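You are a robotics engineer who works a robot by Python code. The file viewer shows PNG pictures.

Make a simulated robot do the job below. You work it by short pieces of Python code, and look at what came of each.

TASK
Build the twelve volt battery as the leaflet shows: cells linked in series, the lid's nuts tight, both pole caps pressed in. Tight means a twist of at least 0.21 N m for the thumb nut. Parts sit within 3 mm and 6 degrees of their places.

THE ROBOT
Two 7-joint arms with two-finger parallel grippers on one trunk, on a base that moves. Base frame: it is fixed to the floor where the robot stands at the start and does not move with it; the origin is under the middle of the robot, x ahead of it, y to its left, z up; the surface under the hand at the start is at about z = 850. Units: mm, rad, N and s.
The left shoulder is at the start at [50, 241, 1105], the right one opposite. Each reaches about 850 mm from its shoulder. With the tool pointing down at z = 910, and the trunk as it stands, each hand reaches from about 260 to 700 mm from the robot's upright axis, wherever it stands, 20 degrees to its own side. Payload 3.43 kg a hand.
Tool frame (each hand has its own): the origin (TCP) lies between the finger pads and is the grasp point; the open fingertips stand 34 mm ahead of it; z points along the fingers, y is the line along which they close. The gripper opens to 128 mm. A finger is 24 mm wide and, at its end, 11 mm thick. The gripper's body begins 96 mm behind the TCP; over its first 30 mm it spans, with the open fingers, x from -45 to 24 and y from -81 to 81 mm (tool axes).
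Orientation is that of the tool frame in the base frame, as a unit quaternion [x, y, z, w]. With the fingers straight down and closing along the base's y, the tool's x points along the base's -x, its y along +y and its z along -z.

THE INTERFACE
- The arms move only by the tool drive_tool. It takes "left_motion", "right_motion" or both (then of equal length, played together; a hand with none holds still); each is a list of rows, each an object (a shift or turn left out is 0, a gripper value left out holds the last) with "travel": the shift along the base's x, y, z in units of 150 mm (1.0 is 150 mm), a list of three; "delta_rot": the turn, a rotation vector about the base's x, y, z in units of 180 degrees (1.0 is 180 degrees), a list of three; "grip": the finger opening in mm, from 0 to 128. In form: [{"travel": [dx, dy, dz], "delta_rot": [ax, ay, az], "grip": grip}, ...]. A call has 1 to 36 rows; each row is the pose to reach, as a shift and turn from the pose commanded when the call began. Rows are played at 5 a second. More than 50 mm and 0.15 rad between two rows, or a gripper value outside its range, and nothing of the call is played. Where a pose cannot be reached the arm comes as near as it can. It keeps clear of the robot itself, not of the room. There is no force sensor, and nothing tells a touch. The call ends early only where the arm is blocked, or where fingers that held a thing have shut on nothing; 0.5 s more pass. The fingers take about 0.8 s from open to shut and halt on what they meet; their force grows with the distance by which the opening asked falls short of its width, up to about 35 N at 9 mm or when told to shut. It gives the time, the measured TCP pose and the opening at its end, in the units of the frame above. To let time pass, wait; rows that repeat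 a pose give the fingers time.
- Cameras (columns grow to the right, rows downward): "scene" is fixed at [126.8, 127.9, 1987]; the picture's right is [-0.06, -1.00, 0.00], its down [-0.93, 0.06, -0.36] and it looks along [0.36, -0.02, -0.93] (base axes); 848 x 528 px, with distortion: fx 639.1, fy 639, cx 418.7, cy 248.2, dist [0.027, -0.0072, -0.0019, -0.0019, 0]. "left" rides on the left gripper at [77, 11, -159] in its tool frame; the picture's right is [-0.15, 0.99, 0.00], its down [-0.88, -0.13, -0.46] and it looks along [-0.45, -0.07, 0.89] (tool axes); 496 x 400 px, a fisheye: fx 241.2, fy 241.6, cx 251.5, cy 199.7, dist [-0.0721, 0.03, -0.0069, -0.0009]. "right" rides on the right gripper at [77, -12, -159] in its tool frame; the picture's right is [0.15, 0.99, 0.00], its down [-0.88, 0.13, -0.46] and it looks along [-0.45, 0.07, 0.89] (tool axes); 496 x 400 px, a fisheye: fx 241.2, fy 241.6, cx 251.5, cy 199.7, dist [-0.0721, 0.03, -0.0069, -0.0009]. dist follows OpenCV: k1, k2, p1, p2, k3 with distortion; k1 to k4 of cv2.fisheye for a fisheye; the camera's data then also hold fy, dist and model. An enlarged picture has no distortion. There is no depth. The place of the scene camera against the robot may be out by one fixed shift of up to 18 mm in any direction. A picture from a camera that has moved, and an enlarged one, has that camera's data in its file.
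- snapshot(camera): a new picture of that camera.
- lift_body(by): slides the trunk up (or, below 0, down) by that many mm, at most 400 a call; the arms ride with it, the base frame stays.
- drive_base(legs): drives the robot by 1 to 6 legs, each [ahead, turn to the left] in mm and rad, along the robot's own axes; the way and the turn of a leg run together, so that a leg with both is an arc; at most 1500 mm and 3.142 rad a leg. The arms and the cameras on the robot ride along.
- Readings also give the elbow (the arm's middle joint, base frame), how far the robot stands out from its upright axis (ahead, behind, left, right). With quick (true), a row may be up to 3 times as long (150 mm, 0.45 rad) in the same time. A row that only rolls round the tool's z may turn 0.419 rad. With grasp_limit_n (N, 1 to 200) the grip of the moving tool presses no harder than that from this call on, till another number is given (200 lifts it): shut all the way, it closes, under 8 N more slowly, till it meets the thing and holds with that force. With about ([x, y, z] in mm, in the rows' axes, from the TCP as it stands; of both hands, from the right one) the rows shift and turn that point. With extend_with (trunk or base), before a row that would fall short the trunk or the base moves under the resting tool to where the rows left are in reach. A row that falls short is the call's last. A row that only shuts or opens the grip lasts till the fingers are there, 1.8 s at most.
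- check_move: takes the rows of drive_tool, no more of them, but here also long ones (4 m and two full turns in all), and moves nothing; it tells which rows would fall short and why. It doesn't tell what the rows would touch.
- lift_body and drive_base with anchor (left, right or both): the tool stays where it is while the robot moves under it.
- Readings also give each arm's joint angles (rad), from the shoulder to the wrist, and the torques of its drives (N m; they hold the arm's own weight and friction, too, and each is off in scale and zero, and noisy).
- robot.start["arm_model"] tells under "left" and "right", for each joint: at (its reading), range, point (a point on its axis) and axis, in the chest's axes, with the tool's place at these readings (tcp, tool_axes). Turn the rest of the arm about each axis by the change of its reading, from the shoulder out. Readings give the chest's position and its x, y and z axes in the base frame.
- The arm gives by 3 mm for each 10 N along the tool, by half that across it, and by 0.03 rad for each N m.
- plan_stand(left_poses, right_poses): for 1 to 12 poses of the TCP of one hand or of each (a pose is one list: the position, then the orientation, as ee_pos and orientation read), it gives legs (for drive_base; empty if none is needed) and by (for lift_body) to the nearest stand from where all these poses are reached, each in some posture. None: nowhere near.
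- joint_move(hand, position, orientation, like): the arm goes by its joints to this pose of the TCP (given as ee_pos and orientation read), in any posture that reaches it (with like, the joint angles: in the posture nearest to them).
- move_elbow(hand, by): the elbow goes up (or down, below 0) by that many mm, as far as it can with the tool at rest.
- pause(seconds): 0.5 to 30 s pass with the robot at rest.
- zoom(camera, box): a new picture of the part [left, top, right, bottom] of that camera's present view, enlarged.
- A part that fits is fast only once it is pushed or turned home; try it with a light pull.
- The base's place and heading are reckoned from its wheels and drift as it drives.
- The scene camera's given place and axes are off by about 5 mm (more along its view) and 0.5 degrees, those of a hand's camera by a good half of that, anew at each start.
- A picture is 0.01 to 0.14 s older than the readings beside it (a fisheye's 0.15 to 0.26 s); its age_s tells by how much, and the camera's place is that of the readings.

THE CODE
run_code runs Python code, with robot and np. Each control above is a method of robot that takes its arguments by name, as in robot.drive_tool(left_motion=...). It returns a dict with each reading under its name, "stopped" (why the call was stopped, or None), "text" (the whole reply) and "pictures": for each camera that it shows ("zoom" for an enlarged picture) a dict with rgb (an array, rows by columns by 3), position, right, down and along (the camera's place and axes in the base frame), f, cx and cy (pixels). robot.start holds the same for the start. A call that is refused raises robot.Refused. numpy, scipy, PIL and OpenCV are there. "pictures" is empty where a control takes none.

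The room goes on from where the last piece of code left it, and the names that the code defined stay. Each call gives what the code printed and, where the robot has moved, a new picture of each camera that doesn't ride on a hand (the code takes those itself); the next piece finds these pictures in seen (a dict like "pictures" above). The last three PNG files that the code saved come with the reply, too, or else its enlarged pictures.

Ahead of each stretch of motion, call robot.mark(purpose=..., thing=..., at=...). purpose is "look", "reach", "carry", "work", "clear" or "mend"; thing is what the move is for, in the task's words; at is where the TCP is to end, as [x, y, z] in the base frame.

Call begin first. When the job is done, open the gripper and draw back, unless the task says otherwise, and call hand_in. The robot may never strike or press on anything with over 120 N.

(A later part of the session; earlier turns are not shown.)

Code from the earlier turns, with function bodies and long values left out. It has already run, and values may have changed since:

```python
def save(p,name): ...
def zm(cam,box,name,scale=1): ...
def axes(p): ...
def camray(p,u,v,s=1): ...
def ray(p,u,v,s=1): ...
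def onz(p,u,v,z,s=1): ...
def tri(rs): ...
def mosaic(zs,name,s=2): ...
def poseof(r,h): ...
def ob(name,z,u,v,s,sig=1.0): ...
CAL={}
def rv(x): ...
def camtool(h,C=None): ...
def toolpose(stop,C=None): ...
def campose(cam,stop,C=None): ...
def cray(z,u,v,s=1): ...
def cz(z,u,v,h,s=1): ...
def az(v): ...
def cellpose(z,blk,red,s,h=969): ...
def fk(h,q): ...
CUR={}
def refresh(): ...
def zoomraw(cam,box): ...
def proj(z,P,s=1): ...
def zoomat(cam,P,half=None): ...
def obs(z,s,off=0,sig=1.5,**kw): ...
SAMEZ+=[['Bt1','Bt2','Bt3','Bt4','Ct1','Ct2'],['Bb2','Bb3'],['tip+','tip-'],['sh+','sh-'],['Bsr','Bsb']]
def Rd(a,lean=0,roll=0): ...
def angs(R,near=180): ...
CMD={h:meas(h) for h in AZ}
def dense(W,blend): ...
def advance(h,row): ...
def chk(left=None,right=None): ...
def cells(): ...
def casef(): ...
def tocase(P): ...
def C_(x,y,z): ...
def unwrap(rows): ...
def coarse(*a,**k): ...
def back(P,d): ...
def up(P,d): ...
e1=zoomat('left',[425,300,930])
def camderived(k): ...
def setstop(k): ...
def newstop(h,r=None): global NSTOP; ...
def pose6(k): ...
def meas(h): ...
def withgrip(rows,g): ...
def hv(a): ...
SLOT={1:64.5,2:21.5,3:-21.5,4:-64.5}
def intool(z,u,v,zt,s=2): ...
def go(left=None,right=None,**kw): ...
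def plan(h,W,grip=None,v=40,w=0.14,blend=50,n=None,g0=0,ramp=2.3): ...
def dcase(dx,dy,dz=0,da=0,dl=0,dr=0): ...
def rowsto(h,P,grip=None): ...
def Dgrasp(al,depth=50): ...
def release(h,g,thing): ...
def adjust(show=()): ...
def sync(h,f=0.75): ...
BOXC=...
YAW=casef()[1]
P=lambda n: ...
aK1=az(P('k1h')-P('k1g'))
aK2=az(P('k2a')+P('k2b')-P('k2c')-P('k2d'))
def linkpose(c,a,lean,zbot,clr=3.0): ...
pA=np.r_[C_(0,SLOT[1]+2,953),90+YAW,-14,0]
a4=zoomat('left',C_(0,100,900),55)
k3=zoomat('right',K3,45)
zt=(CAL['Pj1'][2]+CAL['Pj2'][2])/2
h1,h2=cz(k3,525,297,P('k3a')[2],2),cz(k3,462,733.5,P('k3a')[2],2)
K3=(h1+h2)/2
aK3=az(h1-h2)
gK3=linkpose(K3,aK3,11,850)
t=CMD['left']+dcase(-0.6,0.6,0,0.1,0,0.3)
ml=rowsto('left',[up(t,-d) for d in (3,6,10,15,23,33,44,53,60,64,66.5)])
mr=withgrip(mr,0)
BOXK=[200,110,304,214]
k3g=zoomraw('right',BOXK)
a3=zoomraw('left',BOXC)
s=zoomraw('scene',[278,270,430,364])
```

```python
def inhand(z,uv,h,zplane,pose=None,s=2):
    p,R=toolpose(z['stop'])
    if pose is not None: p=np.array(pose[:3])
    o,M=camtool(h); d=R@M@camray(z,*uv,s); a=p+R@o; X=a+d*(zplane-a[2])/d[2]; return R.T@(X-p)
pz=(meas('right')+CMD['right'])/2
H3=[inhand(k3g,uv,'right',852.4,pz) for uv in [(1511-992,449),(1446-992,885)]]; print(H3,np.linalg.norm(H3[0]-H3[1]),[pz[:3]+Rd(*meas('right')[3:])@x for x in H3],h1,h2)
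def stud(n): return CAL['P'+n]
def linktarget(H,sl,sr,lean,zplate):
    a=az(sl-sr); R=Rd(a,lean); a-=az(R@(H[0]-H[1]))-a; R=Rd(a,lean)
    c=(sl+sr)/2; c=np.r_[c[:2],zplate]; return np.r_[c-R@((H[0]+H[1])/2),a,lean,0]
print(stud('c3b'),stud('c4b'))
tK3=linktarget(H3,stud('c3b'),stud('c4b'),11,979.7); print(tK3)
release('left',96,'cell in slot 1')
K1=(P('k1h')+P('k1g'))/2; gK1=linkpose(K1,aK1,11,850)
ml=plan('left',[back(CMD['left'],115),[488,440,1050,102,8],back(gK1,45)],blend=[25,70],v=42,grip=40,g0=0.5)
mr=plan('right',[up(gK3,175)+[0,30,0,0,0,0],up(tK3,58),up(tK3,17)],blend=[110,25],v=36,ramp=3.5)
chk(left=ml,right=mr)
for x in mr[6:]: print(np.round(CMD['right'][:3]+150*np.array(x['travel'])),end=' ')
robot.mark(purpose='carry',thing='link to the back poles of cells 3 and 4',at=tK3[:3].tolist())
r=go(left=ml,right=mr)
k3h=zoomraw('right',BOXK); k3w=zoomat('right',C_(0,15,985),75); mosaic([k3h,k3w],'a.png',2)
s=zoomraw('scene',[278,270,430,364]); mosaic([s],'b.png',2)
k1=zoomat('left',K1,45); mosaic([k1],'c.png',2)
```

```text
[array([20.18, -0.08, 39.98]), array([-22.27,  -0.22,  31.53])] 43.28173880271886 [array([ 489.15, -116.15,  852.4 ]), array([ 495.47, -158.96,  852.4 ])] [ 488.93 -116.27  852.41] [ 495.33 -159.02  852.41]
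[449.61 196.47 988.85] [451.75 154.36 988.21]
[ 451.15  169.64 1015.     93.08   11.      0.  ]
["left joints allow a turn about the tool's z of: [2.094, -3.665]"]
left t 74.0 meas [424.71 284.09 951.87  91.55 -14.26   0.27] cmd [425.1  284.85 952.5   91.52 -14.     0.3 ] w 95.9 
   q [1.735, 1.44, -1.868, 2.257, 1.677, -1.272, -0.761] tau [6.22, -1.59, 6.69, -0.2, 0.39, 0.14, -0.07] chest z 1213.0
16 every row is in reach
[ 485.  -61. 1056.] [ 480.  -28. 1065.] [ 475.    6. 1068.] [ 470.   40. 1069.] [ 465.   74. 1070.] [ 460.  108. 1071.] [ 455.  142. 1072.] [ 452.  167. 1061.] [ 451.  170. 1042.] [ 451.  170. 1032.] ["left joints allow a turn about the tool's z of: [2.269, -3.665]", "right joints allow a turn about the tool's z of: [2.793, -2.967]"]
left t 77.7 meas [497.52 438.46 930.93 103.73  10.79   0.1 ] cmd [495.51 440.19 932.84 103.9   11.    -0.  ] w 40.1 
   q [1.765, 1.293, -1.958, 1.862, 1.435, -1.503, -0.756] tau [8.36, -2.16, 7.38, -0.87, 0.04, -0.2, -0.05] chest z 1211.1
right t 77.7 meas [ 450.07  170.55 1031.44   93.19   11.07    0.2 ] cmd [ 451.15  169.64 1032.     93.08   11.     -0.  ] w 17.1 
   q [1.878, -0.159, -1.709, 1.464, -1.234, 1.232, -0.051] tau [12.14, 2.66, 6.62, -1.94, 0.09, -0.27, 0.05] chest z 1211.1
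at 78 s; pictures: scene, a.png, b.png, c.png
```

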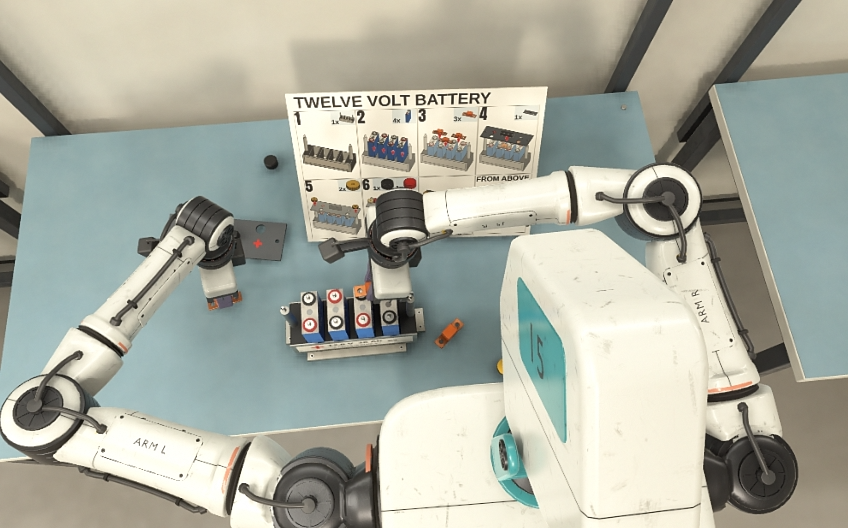

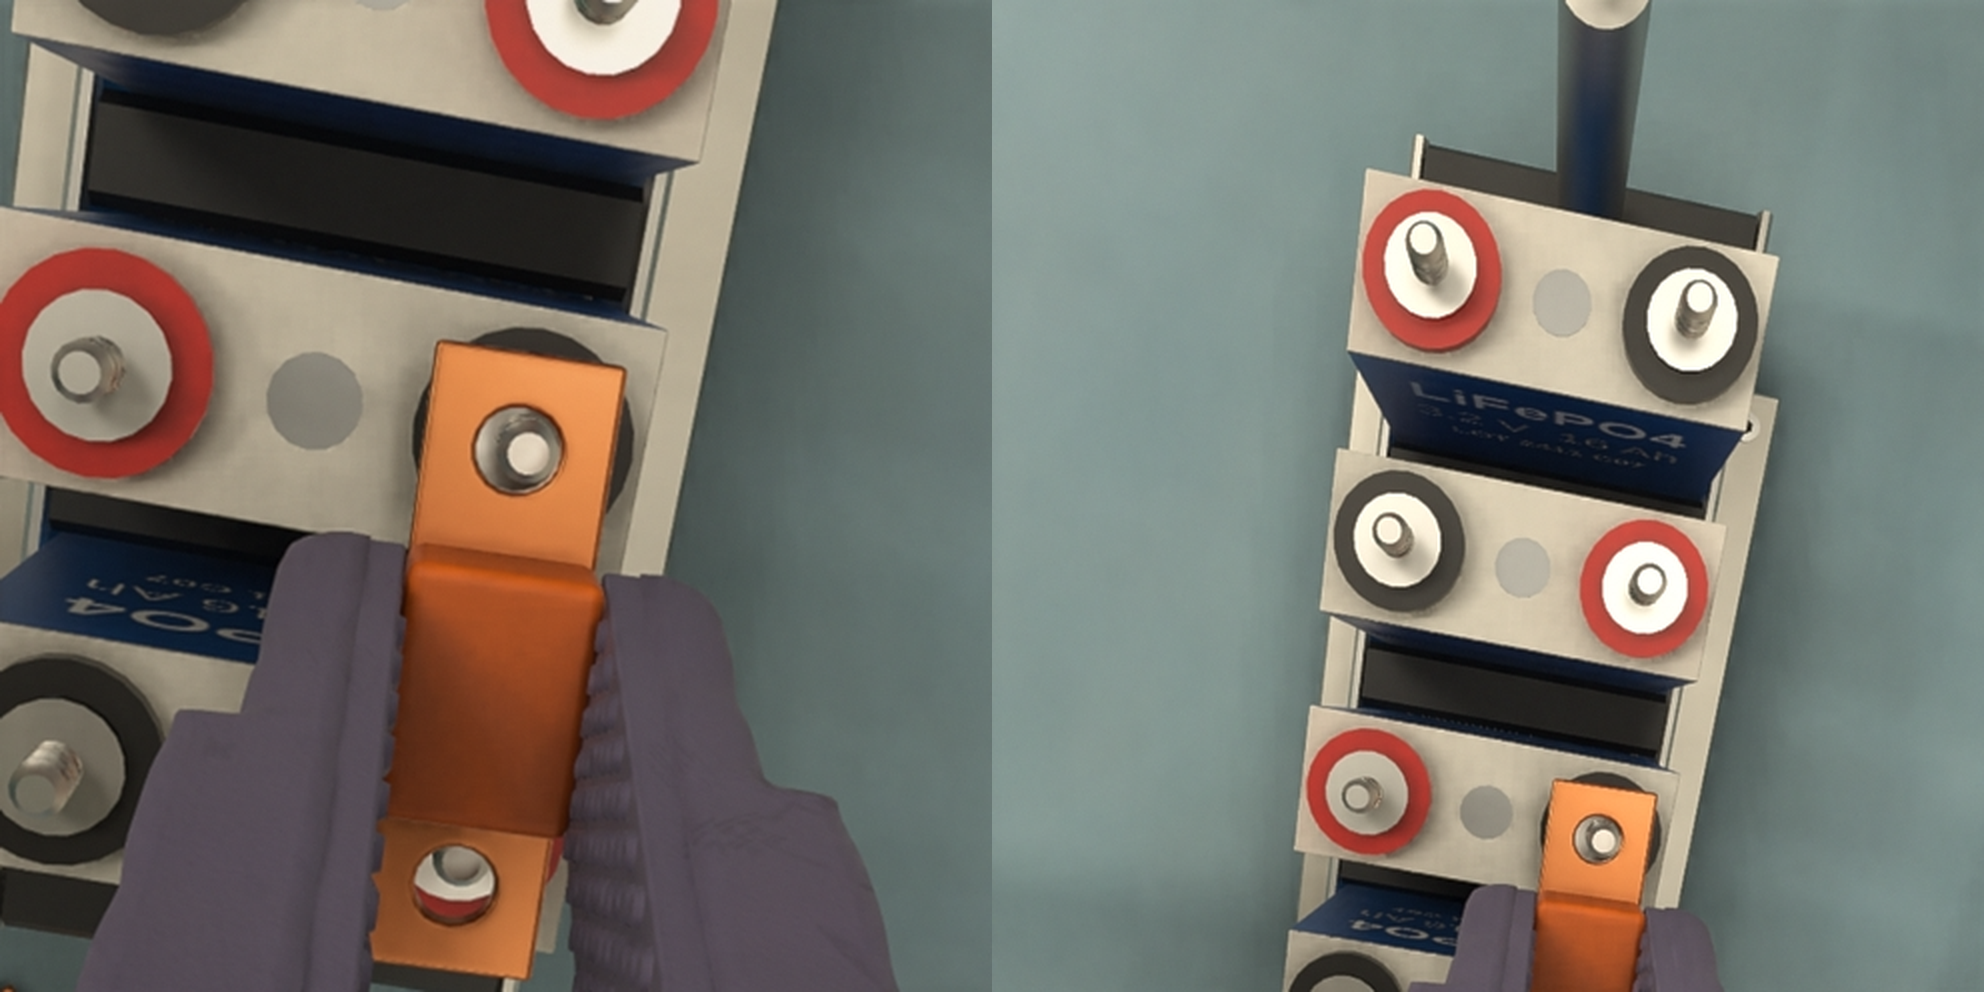

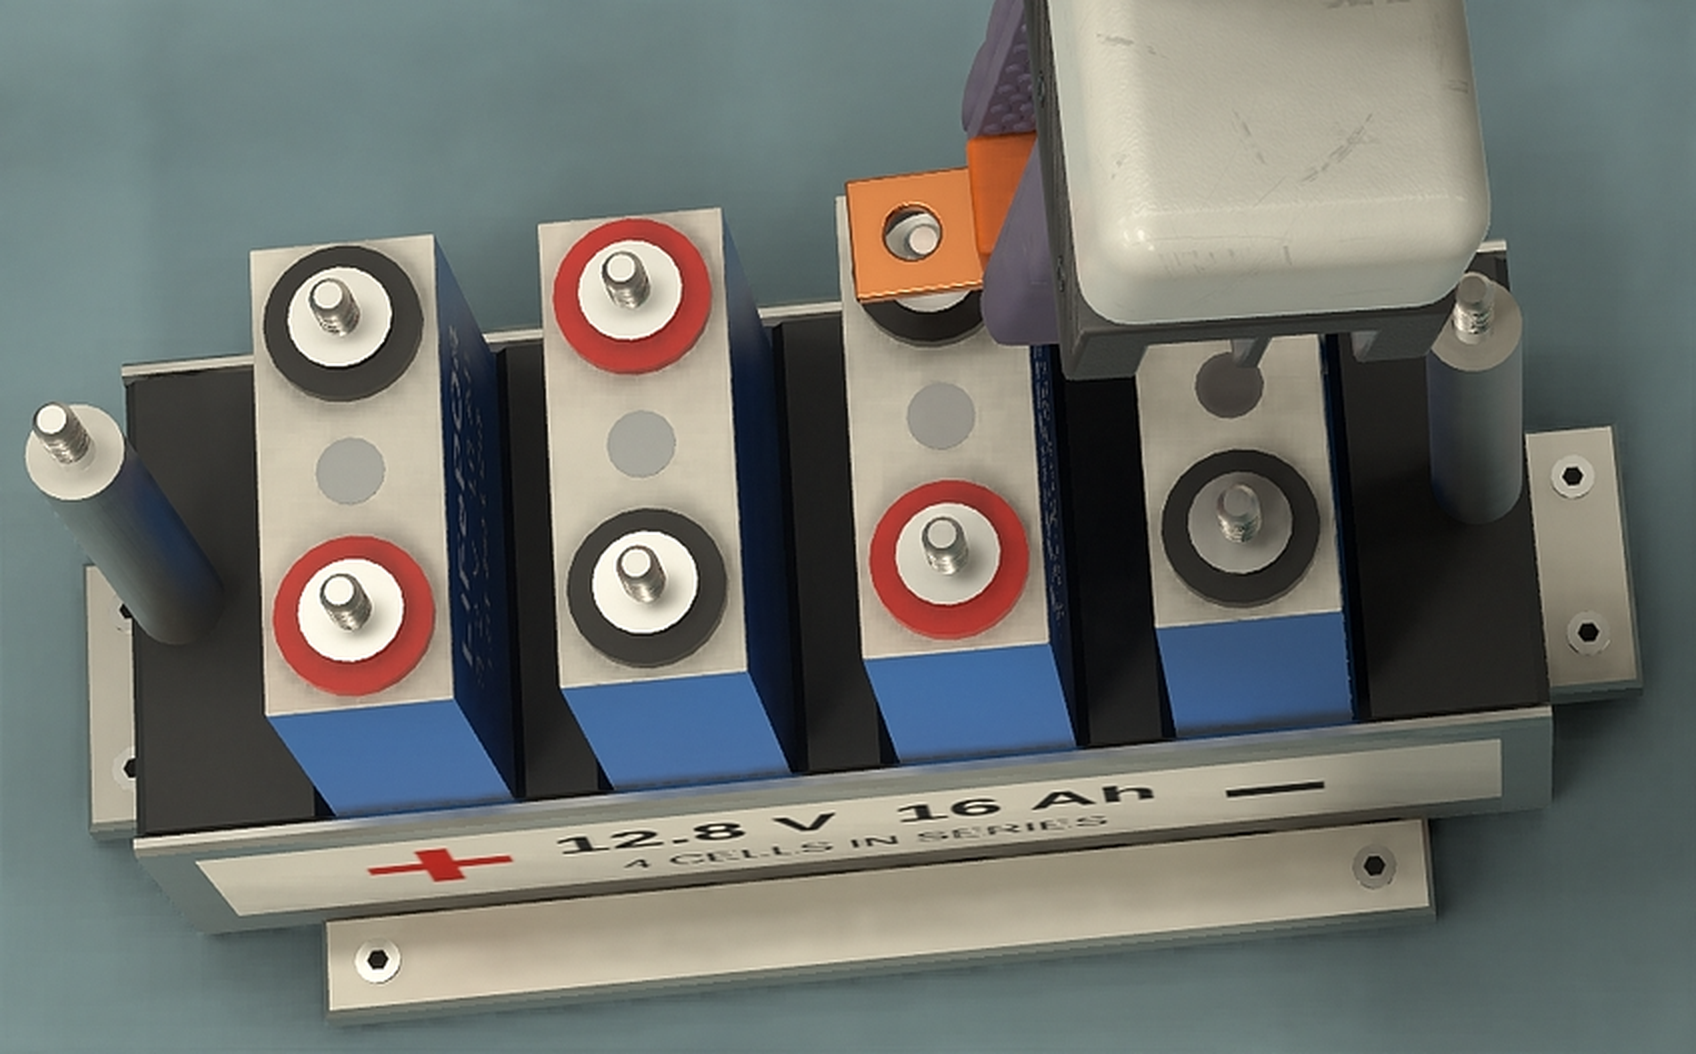

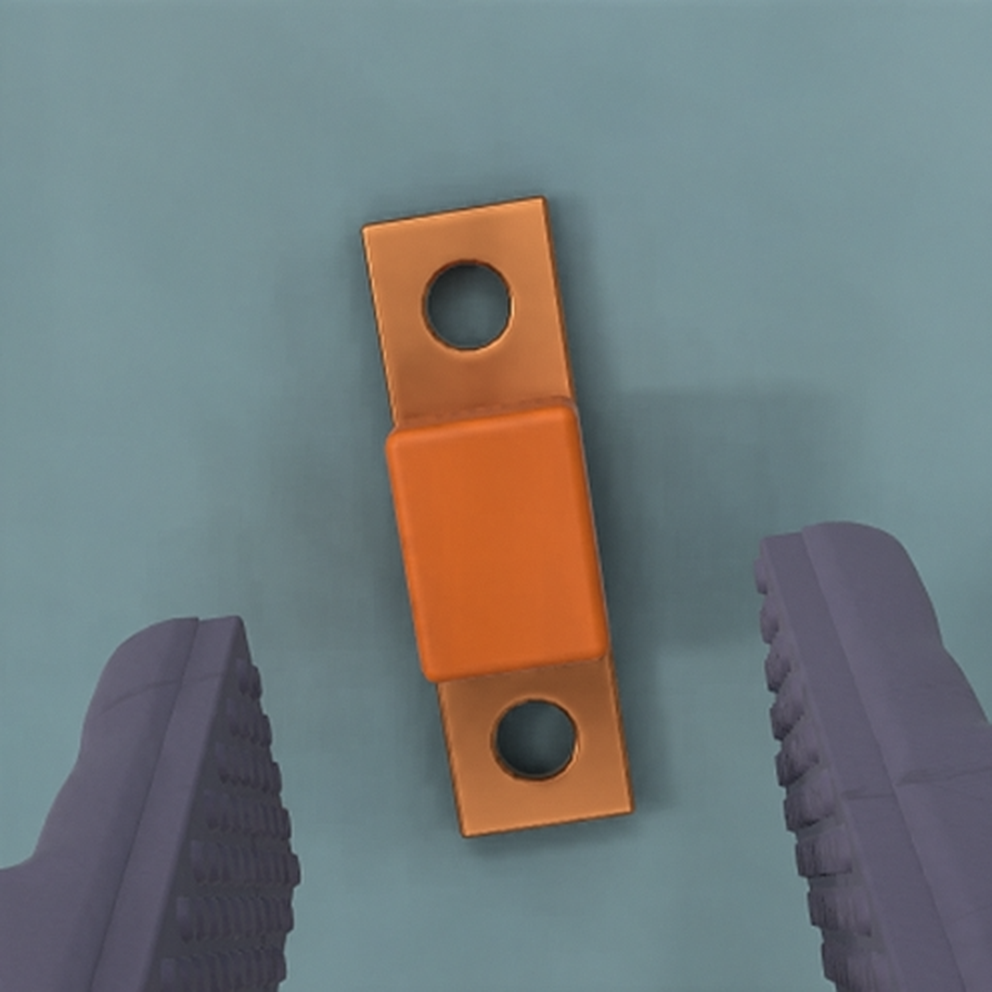

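```python
obs(s,2,c1b=(329,293.5),c1f=(339.5,589),c2b=(621.5,267),c2f=(637,561.5),L3=(912.5,233.5))
obs(k3w,2,992,2,c1f=(1423,237),c1b=(1700.5,295),c2f=(1389,529),c2b=(1650.5,580))
obs(k3h,2,0,2,c3f=(79,373),c3b=(528,454),c4f=(32,792),c4b=(456,861),L3=(519,449))
obs(k1,2,0,2,k1h=(467.5,305),k1g=(535.5,740))
SAMEZ.append(['c%d%s'%(i,c) for i in (1,2,3,4) for c in 'fb'])
adjust(['c3b','c4b','L3'])
for n in SAMEZ[-1]: print(n,tocase(P(n)))
def linkerr(h,H,a,b):
    p,R=toolpose(CUR[h]); X=[p+R@x for x in H]; d=(P(a)+P(b))/2-(X[0]+X[1])/2; da=az(P(a)-P(b))-az(X[0]-X[1]); print('holes',X,'shift',d,'turn',da); return d,da
d,da=linkerr('right',H3,'c3b','c4b')
print('washer z', [ (z_,cz(s,339.5,317,z_,2)[:2]-P('c1b')[:2]) for z_ in (976,977,978)], [ (z_,cz(k3w,1430.5-992,265,z_,2)[:2]-P('c1f')[:2]) for z_ in (976,977,978)])
print(meas('left')-CMD['left'])
```

```text
cost 116.24693848274433 840 416
camscene [13.65  2.7  -5.07 -2.61  7.87  4.23] +- [0.94 1.   0.95 0.9  0.84 0.6 ]
camleft [-0.67 -2.06  2.55  2.34 -1.16  7.21] +- [0.37 0.33 0.62 1.11 0.91 0.82]
camright [-0.53  0.53  3.43 -1.99 -0.02 -0.49] +- [0.33 0.31 0.6  1.04 0.97 0.88]
stopright52 [ 0.23 -0.62 -0.09 -0.33 -0.04  0.51] +- [0.3  0.29 0.45 1.49 1.49 1.3 ]
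stopleft51 [-0.3   0.49 -0.04  0.16  0.1  -0.08] +- [0.38 0.4  0.67 1.49 1.49 1.48]
PL3 [448.46 197.46 996.92] +- [0.35 0.31 1.23]
Pc3b [449.72 196.47 988.94] +- [0.28 0.3  0.64]
Pc4b [451.37 154.51 988.9 ] +- [0.31 0.31 0.65]
big cF+ scene None [ 0.12 -3.05]
big tip- right right28 [-2.73  0.45]
big sh- right right28 [-2.74  1.25]
c1f [-21.93  64.07 988.96]
c1b [ 22.02  64.11 988.96]
c2f [-21.85  21.79 988.95]
c2b [ 22.09  21.83 988.95]
c3f [-21.87 -21.91 988.99]
c3b [ 21.94 -21.97 988.94]
c4f [-21.27 -63.96 988.95]
c4b [ 22.55 -63.96 988.9 ]
holes [array([448.54, 197.34, 995.98]), array([450.86, 154.12, 996.13])] shift [ 0.85 -0.24 -7.14] turn -0.8219684626855184
washer z [(976, array([0.37, 0.42])), (977, array([0.06, 0.27])), (978, array([-0.24,  0.12]))] [(976, array([-0.32,  0.43])), (977, array([-0.17,  0.13])), (978, array([-0.02, -0.17]))]
[ 1.71 -1.24 -1.94 -0.18 -0.2   0.11]
at 78 s; pictures: none, as the robot has not moved
```

```python
def linkdown(h,H,a,b,extra=0.4):
    d,da=linkerr(h,H,a,b); dz=-d[2]+P(a)[2]-979.7+extra
    t=CMD[h]+np.r_[d[:2],0,da,0,0]
    return rowsto(h,[up(t,-x) for x in (1.5,3,6,10,dz-2.5,dz)])
sync('left')
h1,h2=cz(k1,467.5,305,852.4,2),cz(k1,535.5,740,852.4,2); K1=(h1+h2)/2; aK1=az(h1-h2); print(K1,aK1,np.linalg.norm(h1-h2))
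gK1=linkpose(K1,aK1,11,850)
mr=linkdown('right',H3,'c3b','c4b')
ml=plan('left',[gK1],v=14); ml=withgrip(ml,0); ml+=[ml[-1]]*3
r=go(left=ml,right=mr)
BOXKL=[198,110,302,214]
k3h=zoomraw('right',BOXK); k1g=zoomraw('left',BOXKL); mosaic([k3h,k1g],'a.png',2)
s=zoomraw('scene',[278,270,430,364]); mosaic([s],'b.png',2)
```

```text
sync left [ 1.71 -1.24 -1.94 -0.18 -0.2   0.11]
[492.2  453.76 852.4 ] 104.09445116278087 43.13471729210831
holes [array([448.54, 197.34, 995.98]), array([450.86, 154.12, 996.13])] shift [ 0.85 -0.24 -7.14] turn -0.8219684626855184
["left joints allow a turn about the tool's z of: [2.269, -3.665]", "right joints allow a turn about the tool's z of: [2.793, -2.967]"]
left t 79.5 meas [492.99 447.48 890.04 104.1   11.15   0.07] cmd [493.55 448.41 888.67 104.09  11.    -0.  ] w 16.8 
   q [1.674, 1.292, -1.986, 1.833, 1.377, -1.4, -0.749] tau [8.38, -1.77, 7.26, -0.61, 0.07, -0.29, -0.11] chest z 1211.1
right t 79.5 meas [ 451.78  168.28 1015.71   92.31   11.07    0.17] cmd [ 451.99  169.4  1015.22   92.26   11.     -0.  ] w 17.1 
   q [1.855, -0.157, -1.737, 1.475, -1.258, 1.203, -0.031] tau [12.4, 3.04, 6.5, -1.58, 0.16, -0.15, 0.03] chest z 1211.1
at 80 s; pictures: scene, a.png, b.png
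```

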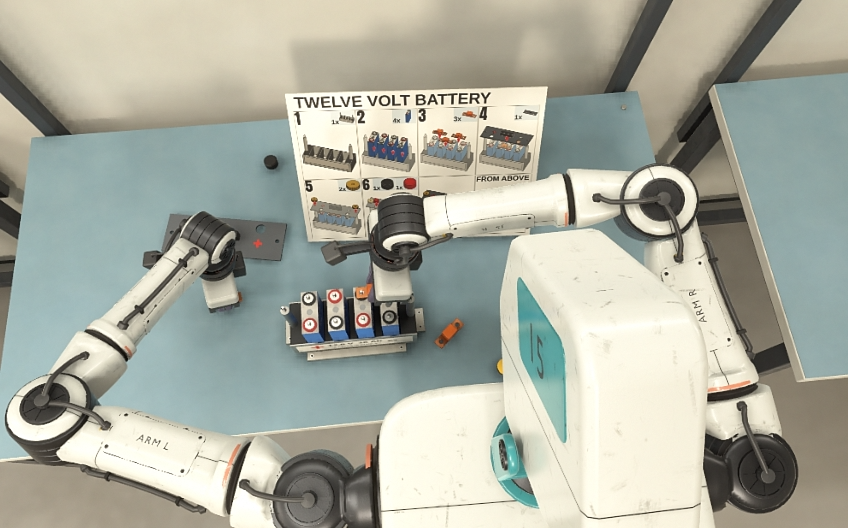

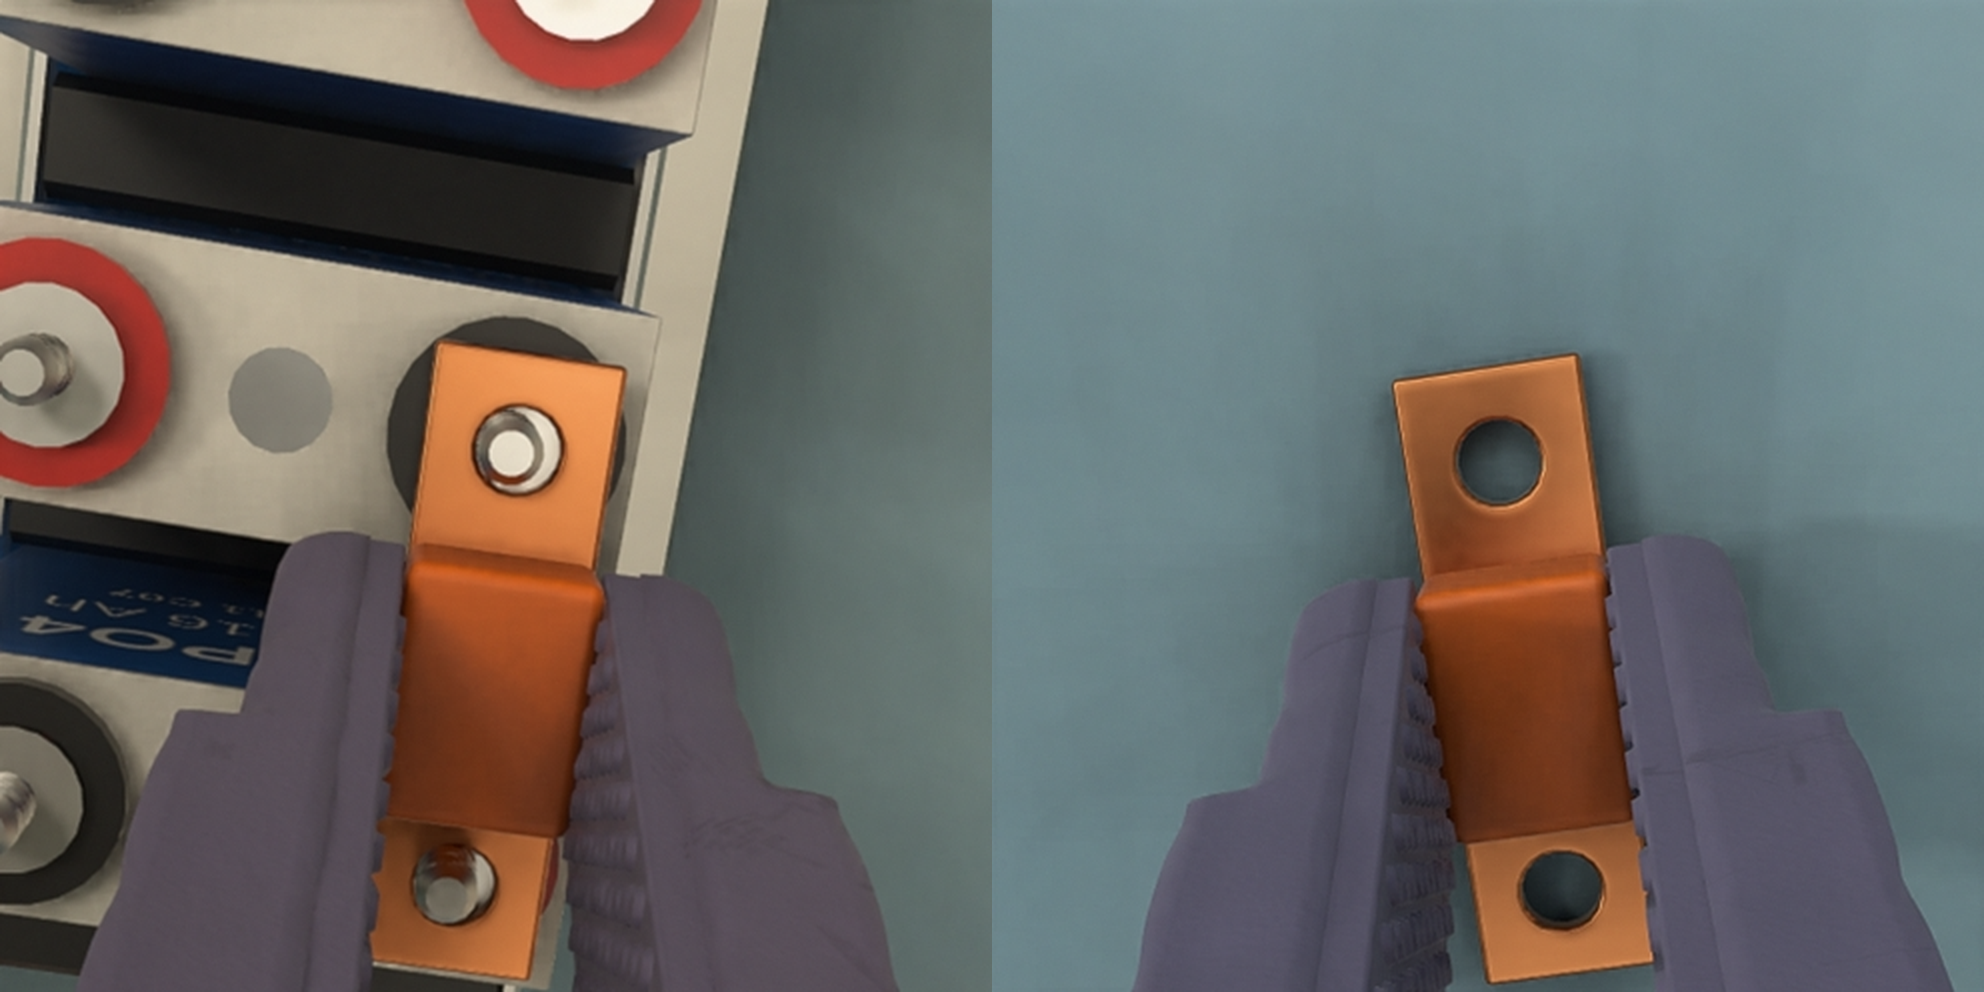

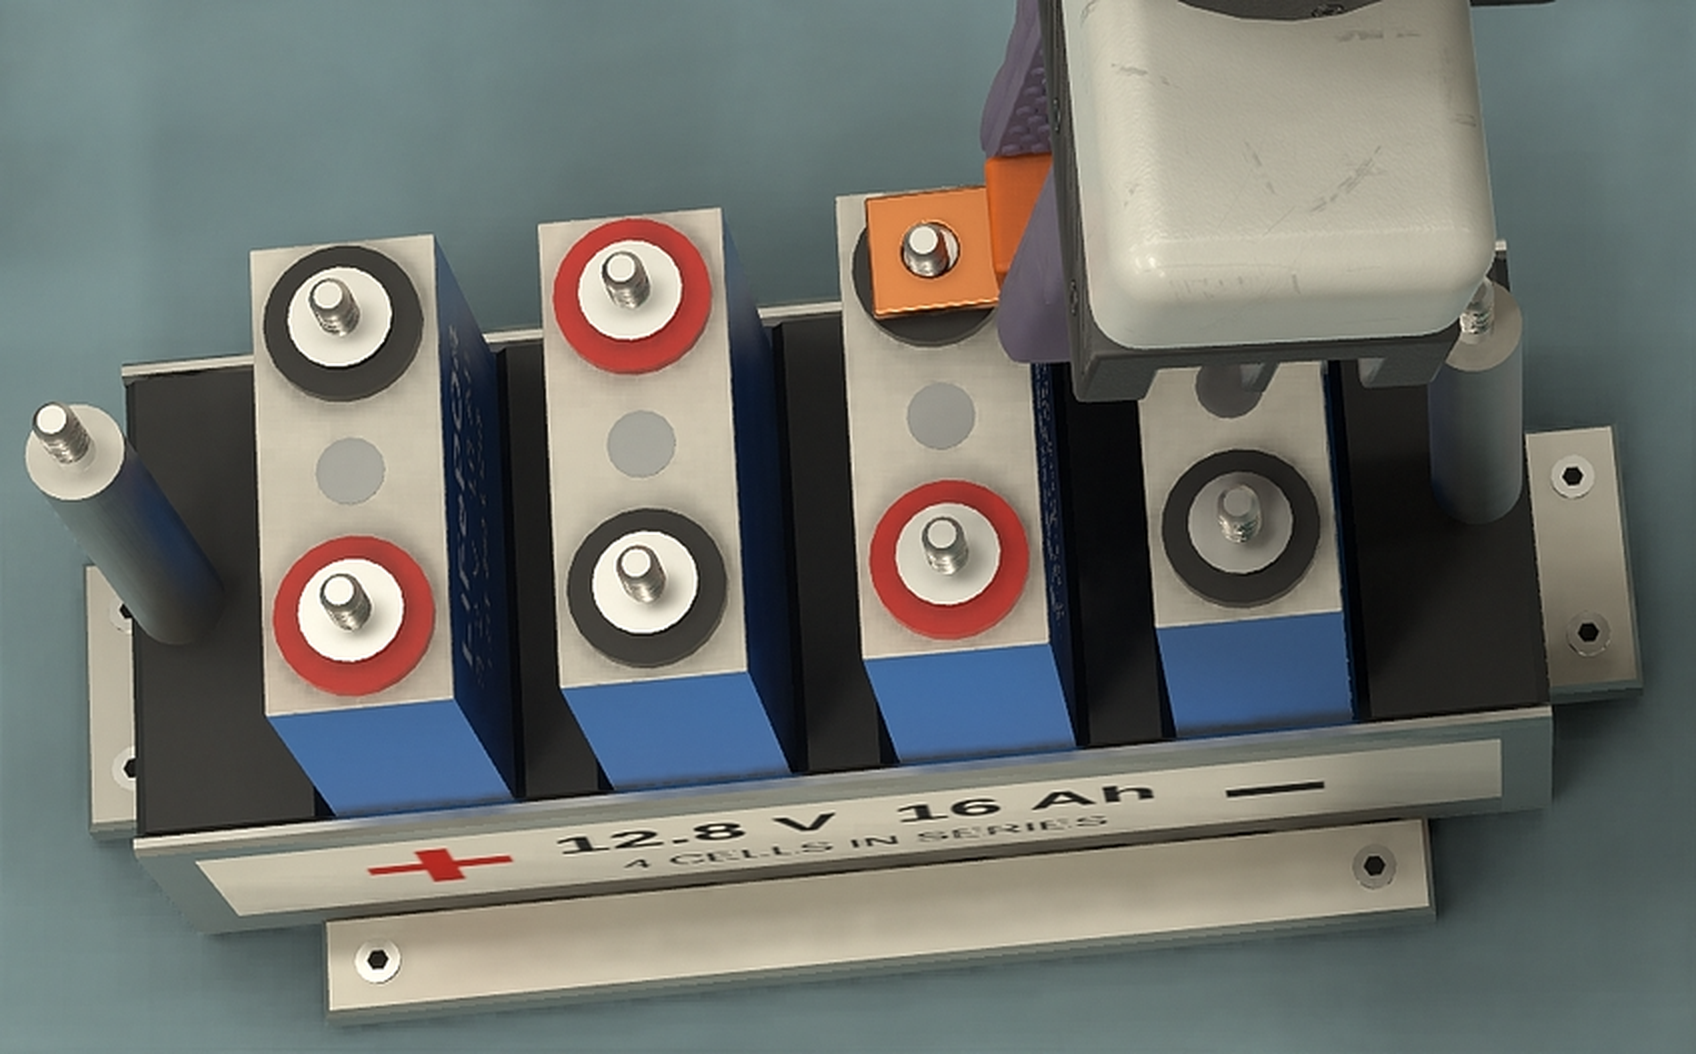

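```python
pz=(meas('left')+CMD['left'])/2
H1=[inhand(k1g,uv,'left',852.4,pz) for uv in [(1499.5-992,461.5),(1562-992,889.5)]]; print(H1,np.linalg.norm(H1[0]-H1[1]),[pz[:3]+Rd(*meas('left')[3:])@x for x in H1],h1,h2)
tK1=linktarget(H1,P('c1b'),P('c2b'),11,979.7); print(tK1)
K2=np.mean([P('k2'+c) for c in 'abcd'],0); gK2=linkpose(K2,aK2,16,850); t2=linkpose((P('c2f')+P('c3f'))/2,91.4,16,977.2)
chk(right=coarse('right',[up(CMD['right'],50),up(gK2,170),gK2,up(gK2,170),up(t2,55),t2]))
release('right',36,'link on cells 3 and 4')
mr=plan('right',[up(CMD['right'],55),up(back(gK2,45),135),back(gK2,45)],blend=[25,45],v=40)
ml=plan('left',[up(gK1,180)+[0,-10,0,0,0,0],up(tK1,58),up(tK1,17)],blend=[70,25],v=32,ramp=3.5)
chk(left=ml,right=mr)
robot.mark(purpose='carry',thing='link to the back poles of cells 1 and 2',at=tK1[:3].tolist())
r=go(left=ml,right=mr)
k1h=zoomraw('left',BOXKL); k1w=zoomat('left',C_(0,60,995),75); mosaic([k1h,k1w],'a.png',2)
k2=zoomat('right',K2,45); mosaic([k2],'c.png',2)
```

```text
[array([18.94,  0.13, 41.39]), array([-23.26,  -0.06,  33.08])] 43.0074457939775 [array([486.87, 473.75, 852.4 ]), array([497.18, 431.99, 852.4 ])] [486.95 474.68 852.4 ] [497.46 432.84 852.4 ]
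[ 448.36  256.42 1016.66   91.76   11.      0.  ]
6 every row is in reach
["right joints allow a turn about the tool's z of: [2.793, -2.967]"]
right t 80.3 meas [ 451.87  168.18 1015.71   92.3    11.07    0.17] cmd [ 451.99  169.4  1015.22   92.26   11.     -0.  ] w 36.0 
   q [1.855, -0.157, -1.737, 1.475, -1.258, 1.203, -0.031] tau [12.35, 2.39, 6.67, -1.6, 0.11, -0.18, 0.04] chest z 1211.1
15 every row is in reach
["left joints allow a turn about the tool's z of: [2.618, -3.316]", "right joints allow a turn about the tool's z of: [4.712, -2.094]"]
left t 83.6 meas [ 448.03  256.66 1035.37   92.12   10.96   -0.13] cmd [ 448.36  256.42 1033.66   91.76   11.      0.  ] w 16.8 
   q [1.932, 0.976, -1.777, 2.217, 1.726, -1.709, -0.323] tau [8.65, -1.78, 6.34, -1.76, 0.03, -0.21, -0.16] chest z 1211.1
right t 83.6 meas [416.52  36.96 931.75 132.83  16.01  -0.08] cmd [416.88  35.33 932.25 132.87  16.    -0.  ] w 36.0 
   q [1.597, 0.274, -1.77, 1.878, -1.412, 1.173, -0.771] tau [12.45, 0.43, 7.09, 0.1, 0.31, -0.22, 0.01] chest z 1211.1
at 84 s; pictures: scene, a.png, c.png
```

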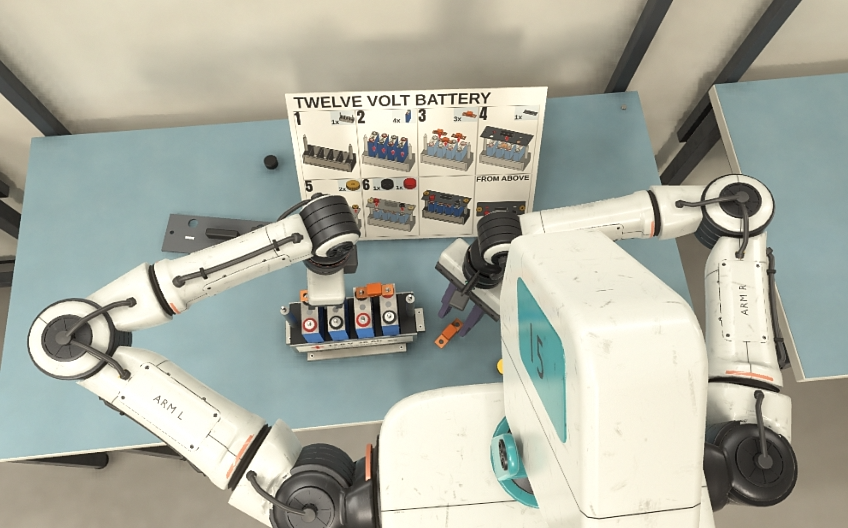

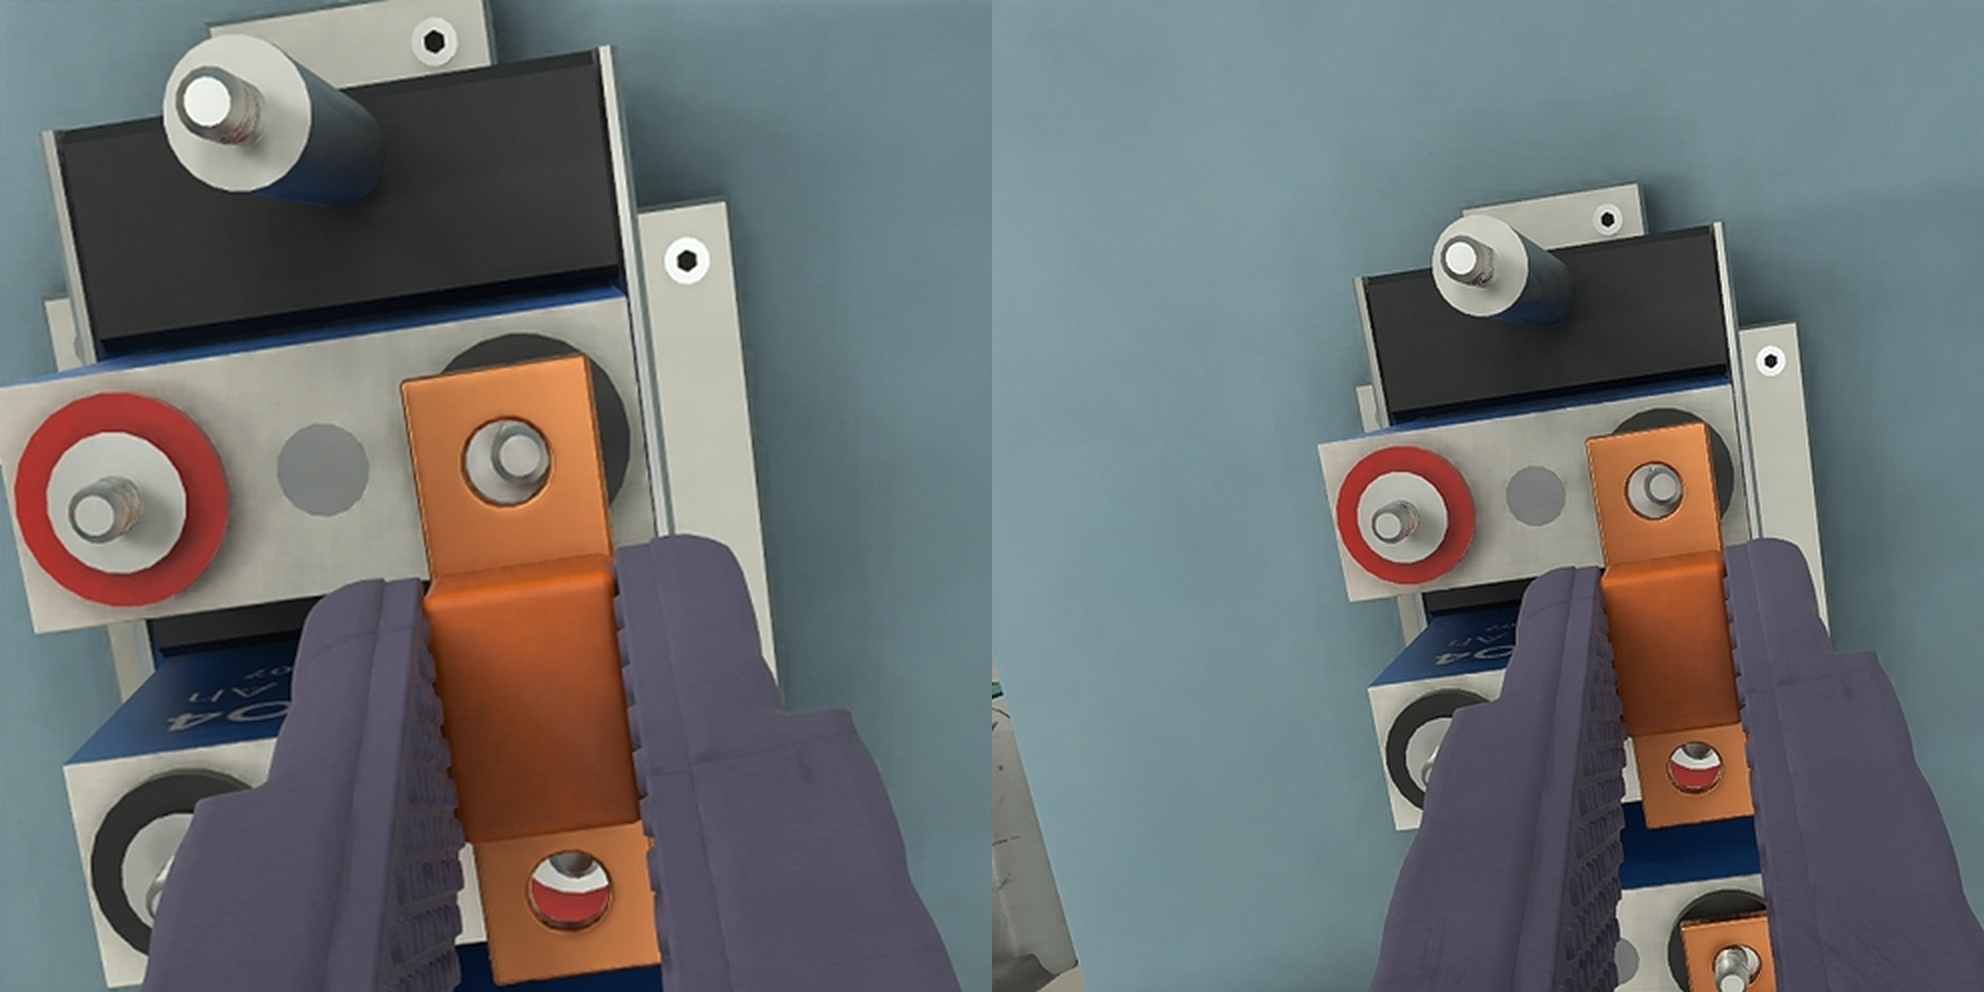

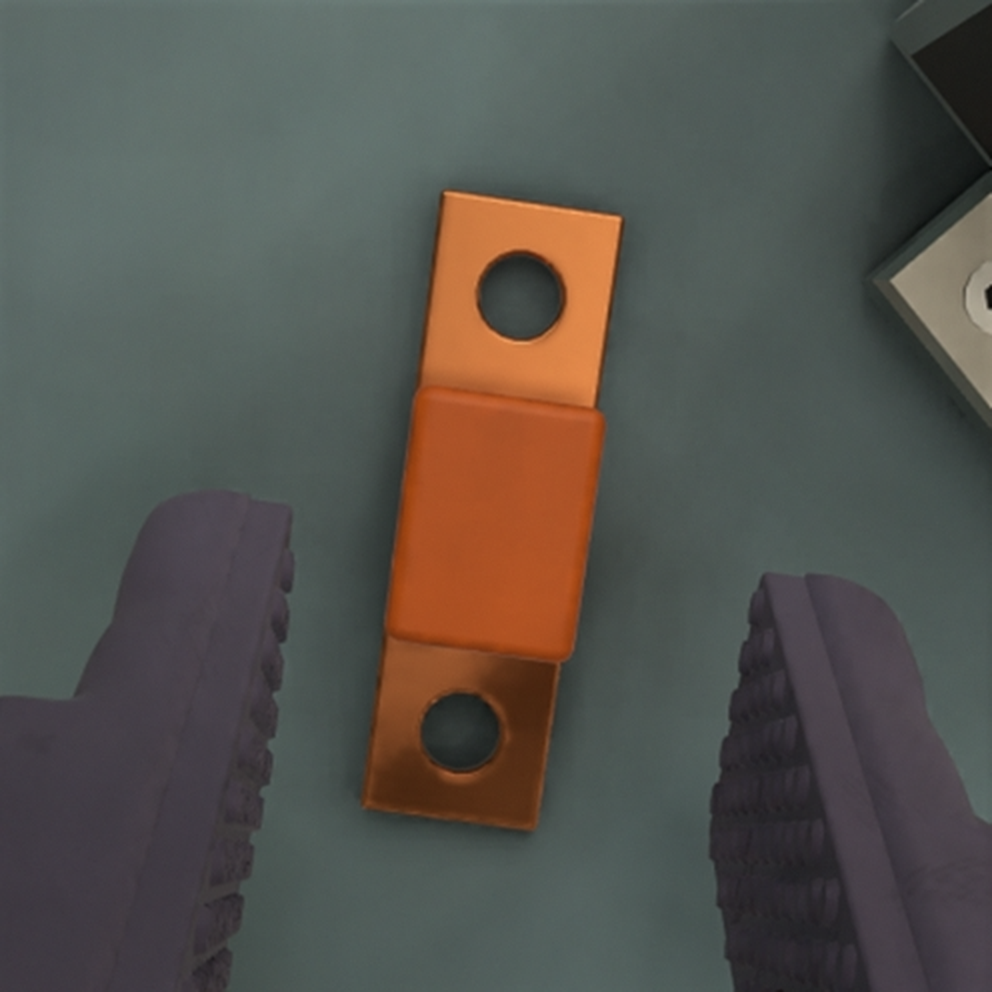

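```python
obs(k1h,2,0,2,tip_p=(206.5,102),sh_p=(237,112),s2=(434.5,41),s5=(687,260),c1f=(95.5,516),c1b=(517,456.5))
obs(k2,2,0,3,k2a=(442,191),k2b=(623,216),k2c=(535,830),k2d=(363,806))
adjust()
d,da=linkerr('left',H1,'c1b','c2b')
sync('right')
h1,h2=cz(k2,520.5,296,852.4,2),cz(k2,460.5,732,852.4,2); K2=(h1+h2)/2; aK2=az(h1-h2); print(K2,aK2,np.linalg.norm(h1-h2))
gK2=linkpose(K2,aK2,16,850)
if np.linalg.norm(d[:2])<2.5:
    ml=linkdown('left',H1,'c1b','c2b',0.6)
    mr=plan('right',[gK2],v=14); mr=withgrip(mr,0); mr+=[mr[-1]]*3
    r=go(left=ml,right=mr)
    k1h=zoomraw('left',BOXKL); k2g=zoomraw('right',BOXK); mosaic([k1h,k2g],'a.png',2)
```

```text
cost 122.56078179946226 872 428
camscene [13.63  2.65 -5.08 -2.62  7.86  4.25] +- [0.93 0.99 0.93 0.88 0.83 0.59]
camleft [-0.65 -2.12  2.42  2.37 -1.05  7.23] +- [0.36 0.32 0.61 1.07 0.88 0.81]
camright [-0.58  0.52  3.44 -1.97  0.01 -0.46] +- [0.33 0.31 0.6  1.04 0.96 0.87]
stopleft57 [-0.64  0.23  1.31 -0.12  0.16  0.35] +- [0.32 0.29 0.8  1.36 1.28 1.44]
stopright58 [ 0.59  0.13 -0.3   0.03 -0.21 -0.12] +- [0.32 0.3  0.64 1.48 1.49 1.45]
Psh+ [424.79 317.82 994.84] +- [0.27 0.28 0.58]
big cF+ scene None [ 0.16 -3.09]
big tip- right right28 [-2.74  0.42]
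big sh- right right28 [-2.75  1.21]
holes [array([446.62, 283.33, 999.63]), array([448.02, 240.35, 999.78])] shift [  0.79  -0.43 -10.79] turn -0.060413841613851105
sync right [ 0.23  1.76 -0.8  -0.04  0.01 -0.09]
[402.99  50.2  852.4 ] 132.84760429533569 43.12577643350451
holes [array([446.62, 283.33, 999.63]), array([448.02, 240.35, 999.78])] shift [  0.79  -0.43 -10.79] turn -0.060413841613851105
["left joints allow a turn about the tool's z of: [2.618, -3.316]", "right joints allow a turn about the tool's z of: [4.538, -2.269]"]
left t 85.5 meas [ 447.52  256.1  1018.32   91.57   11.07   -0.2 ] cmd [ 449.15  255.99 1013.04   91.7    11.      0.  ] w 16.8 
   q [1.911, 0.967, -1.82, 2.225, 1.679, -1.665, -0.318] tau [7.21, -2.55, 4.91, -1.52, 0.31, 0.27, -0.06] chest z 1212.9
right t 85.5 meas [406.7   42.67 889.33 132.74  16.03  -0.03] cmd [408.39  44.38 888.99 132.85  16.    -0.  ] w 16.8 
   q [1.522, 0.239, -1.834, 1.857, -1.503, 1.11, -0.745] tau [12.62, 0.31, 6.78, 0.94, 0.22, -0.28, 0.08] chest z 1212.9
at 86 s; pictures: scene, a.png
```

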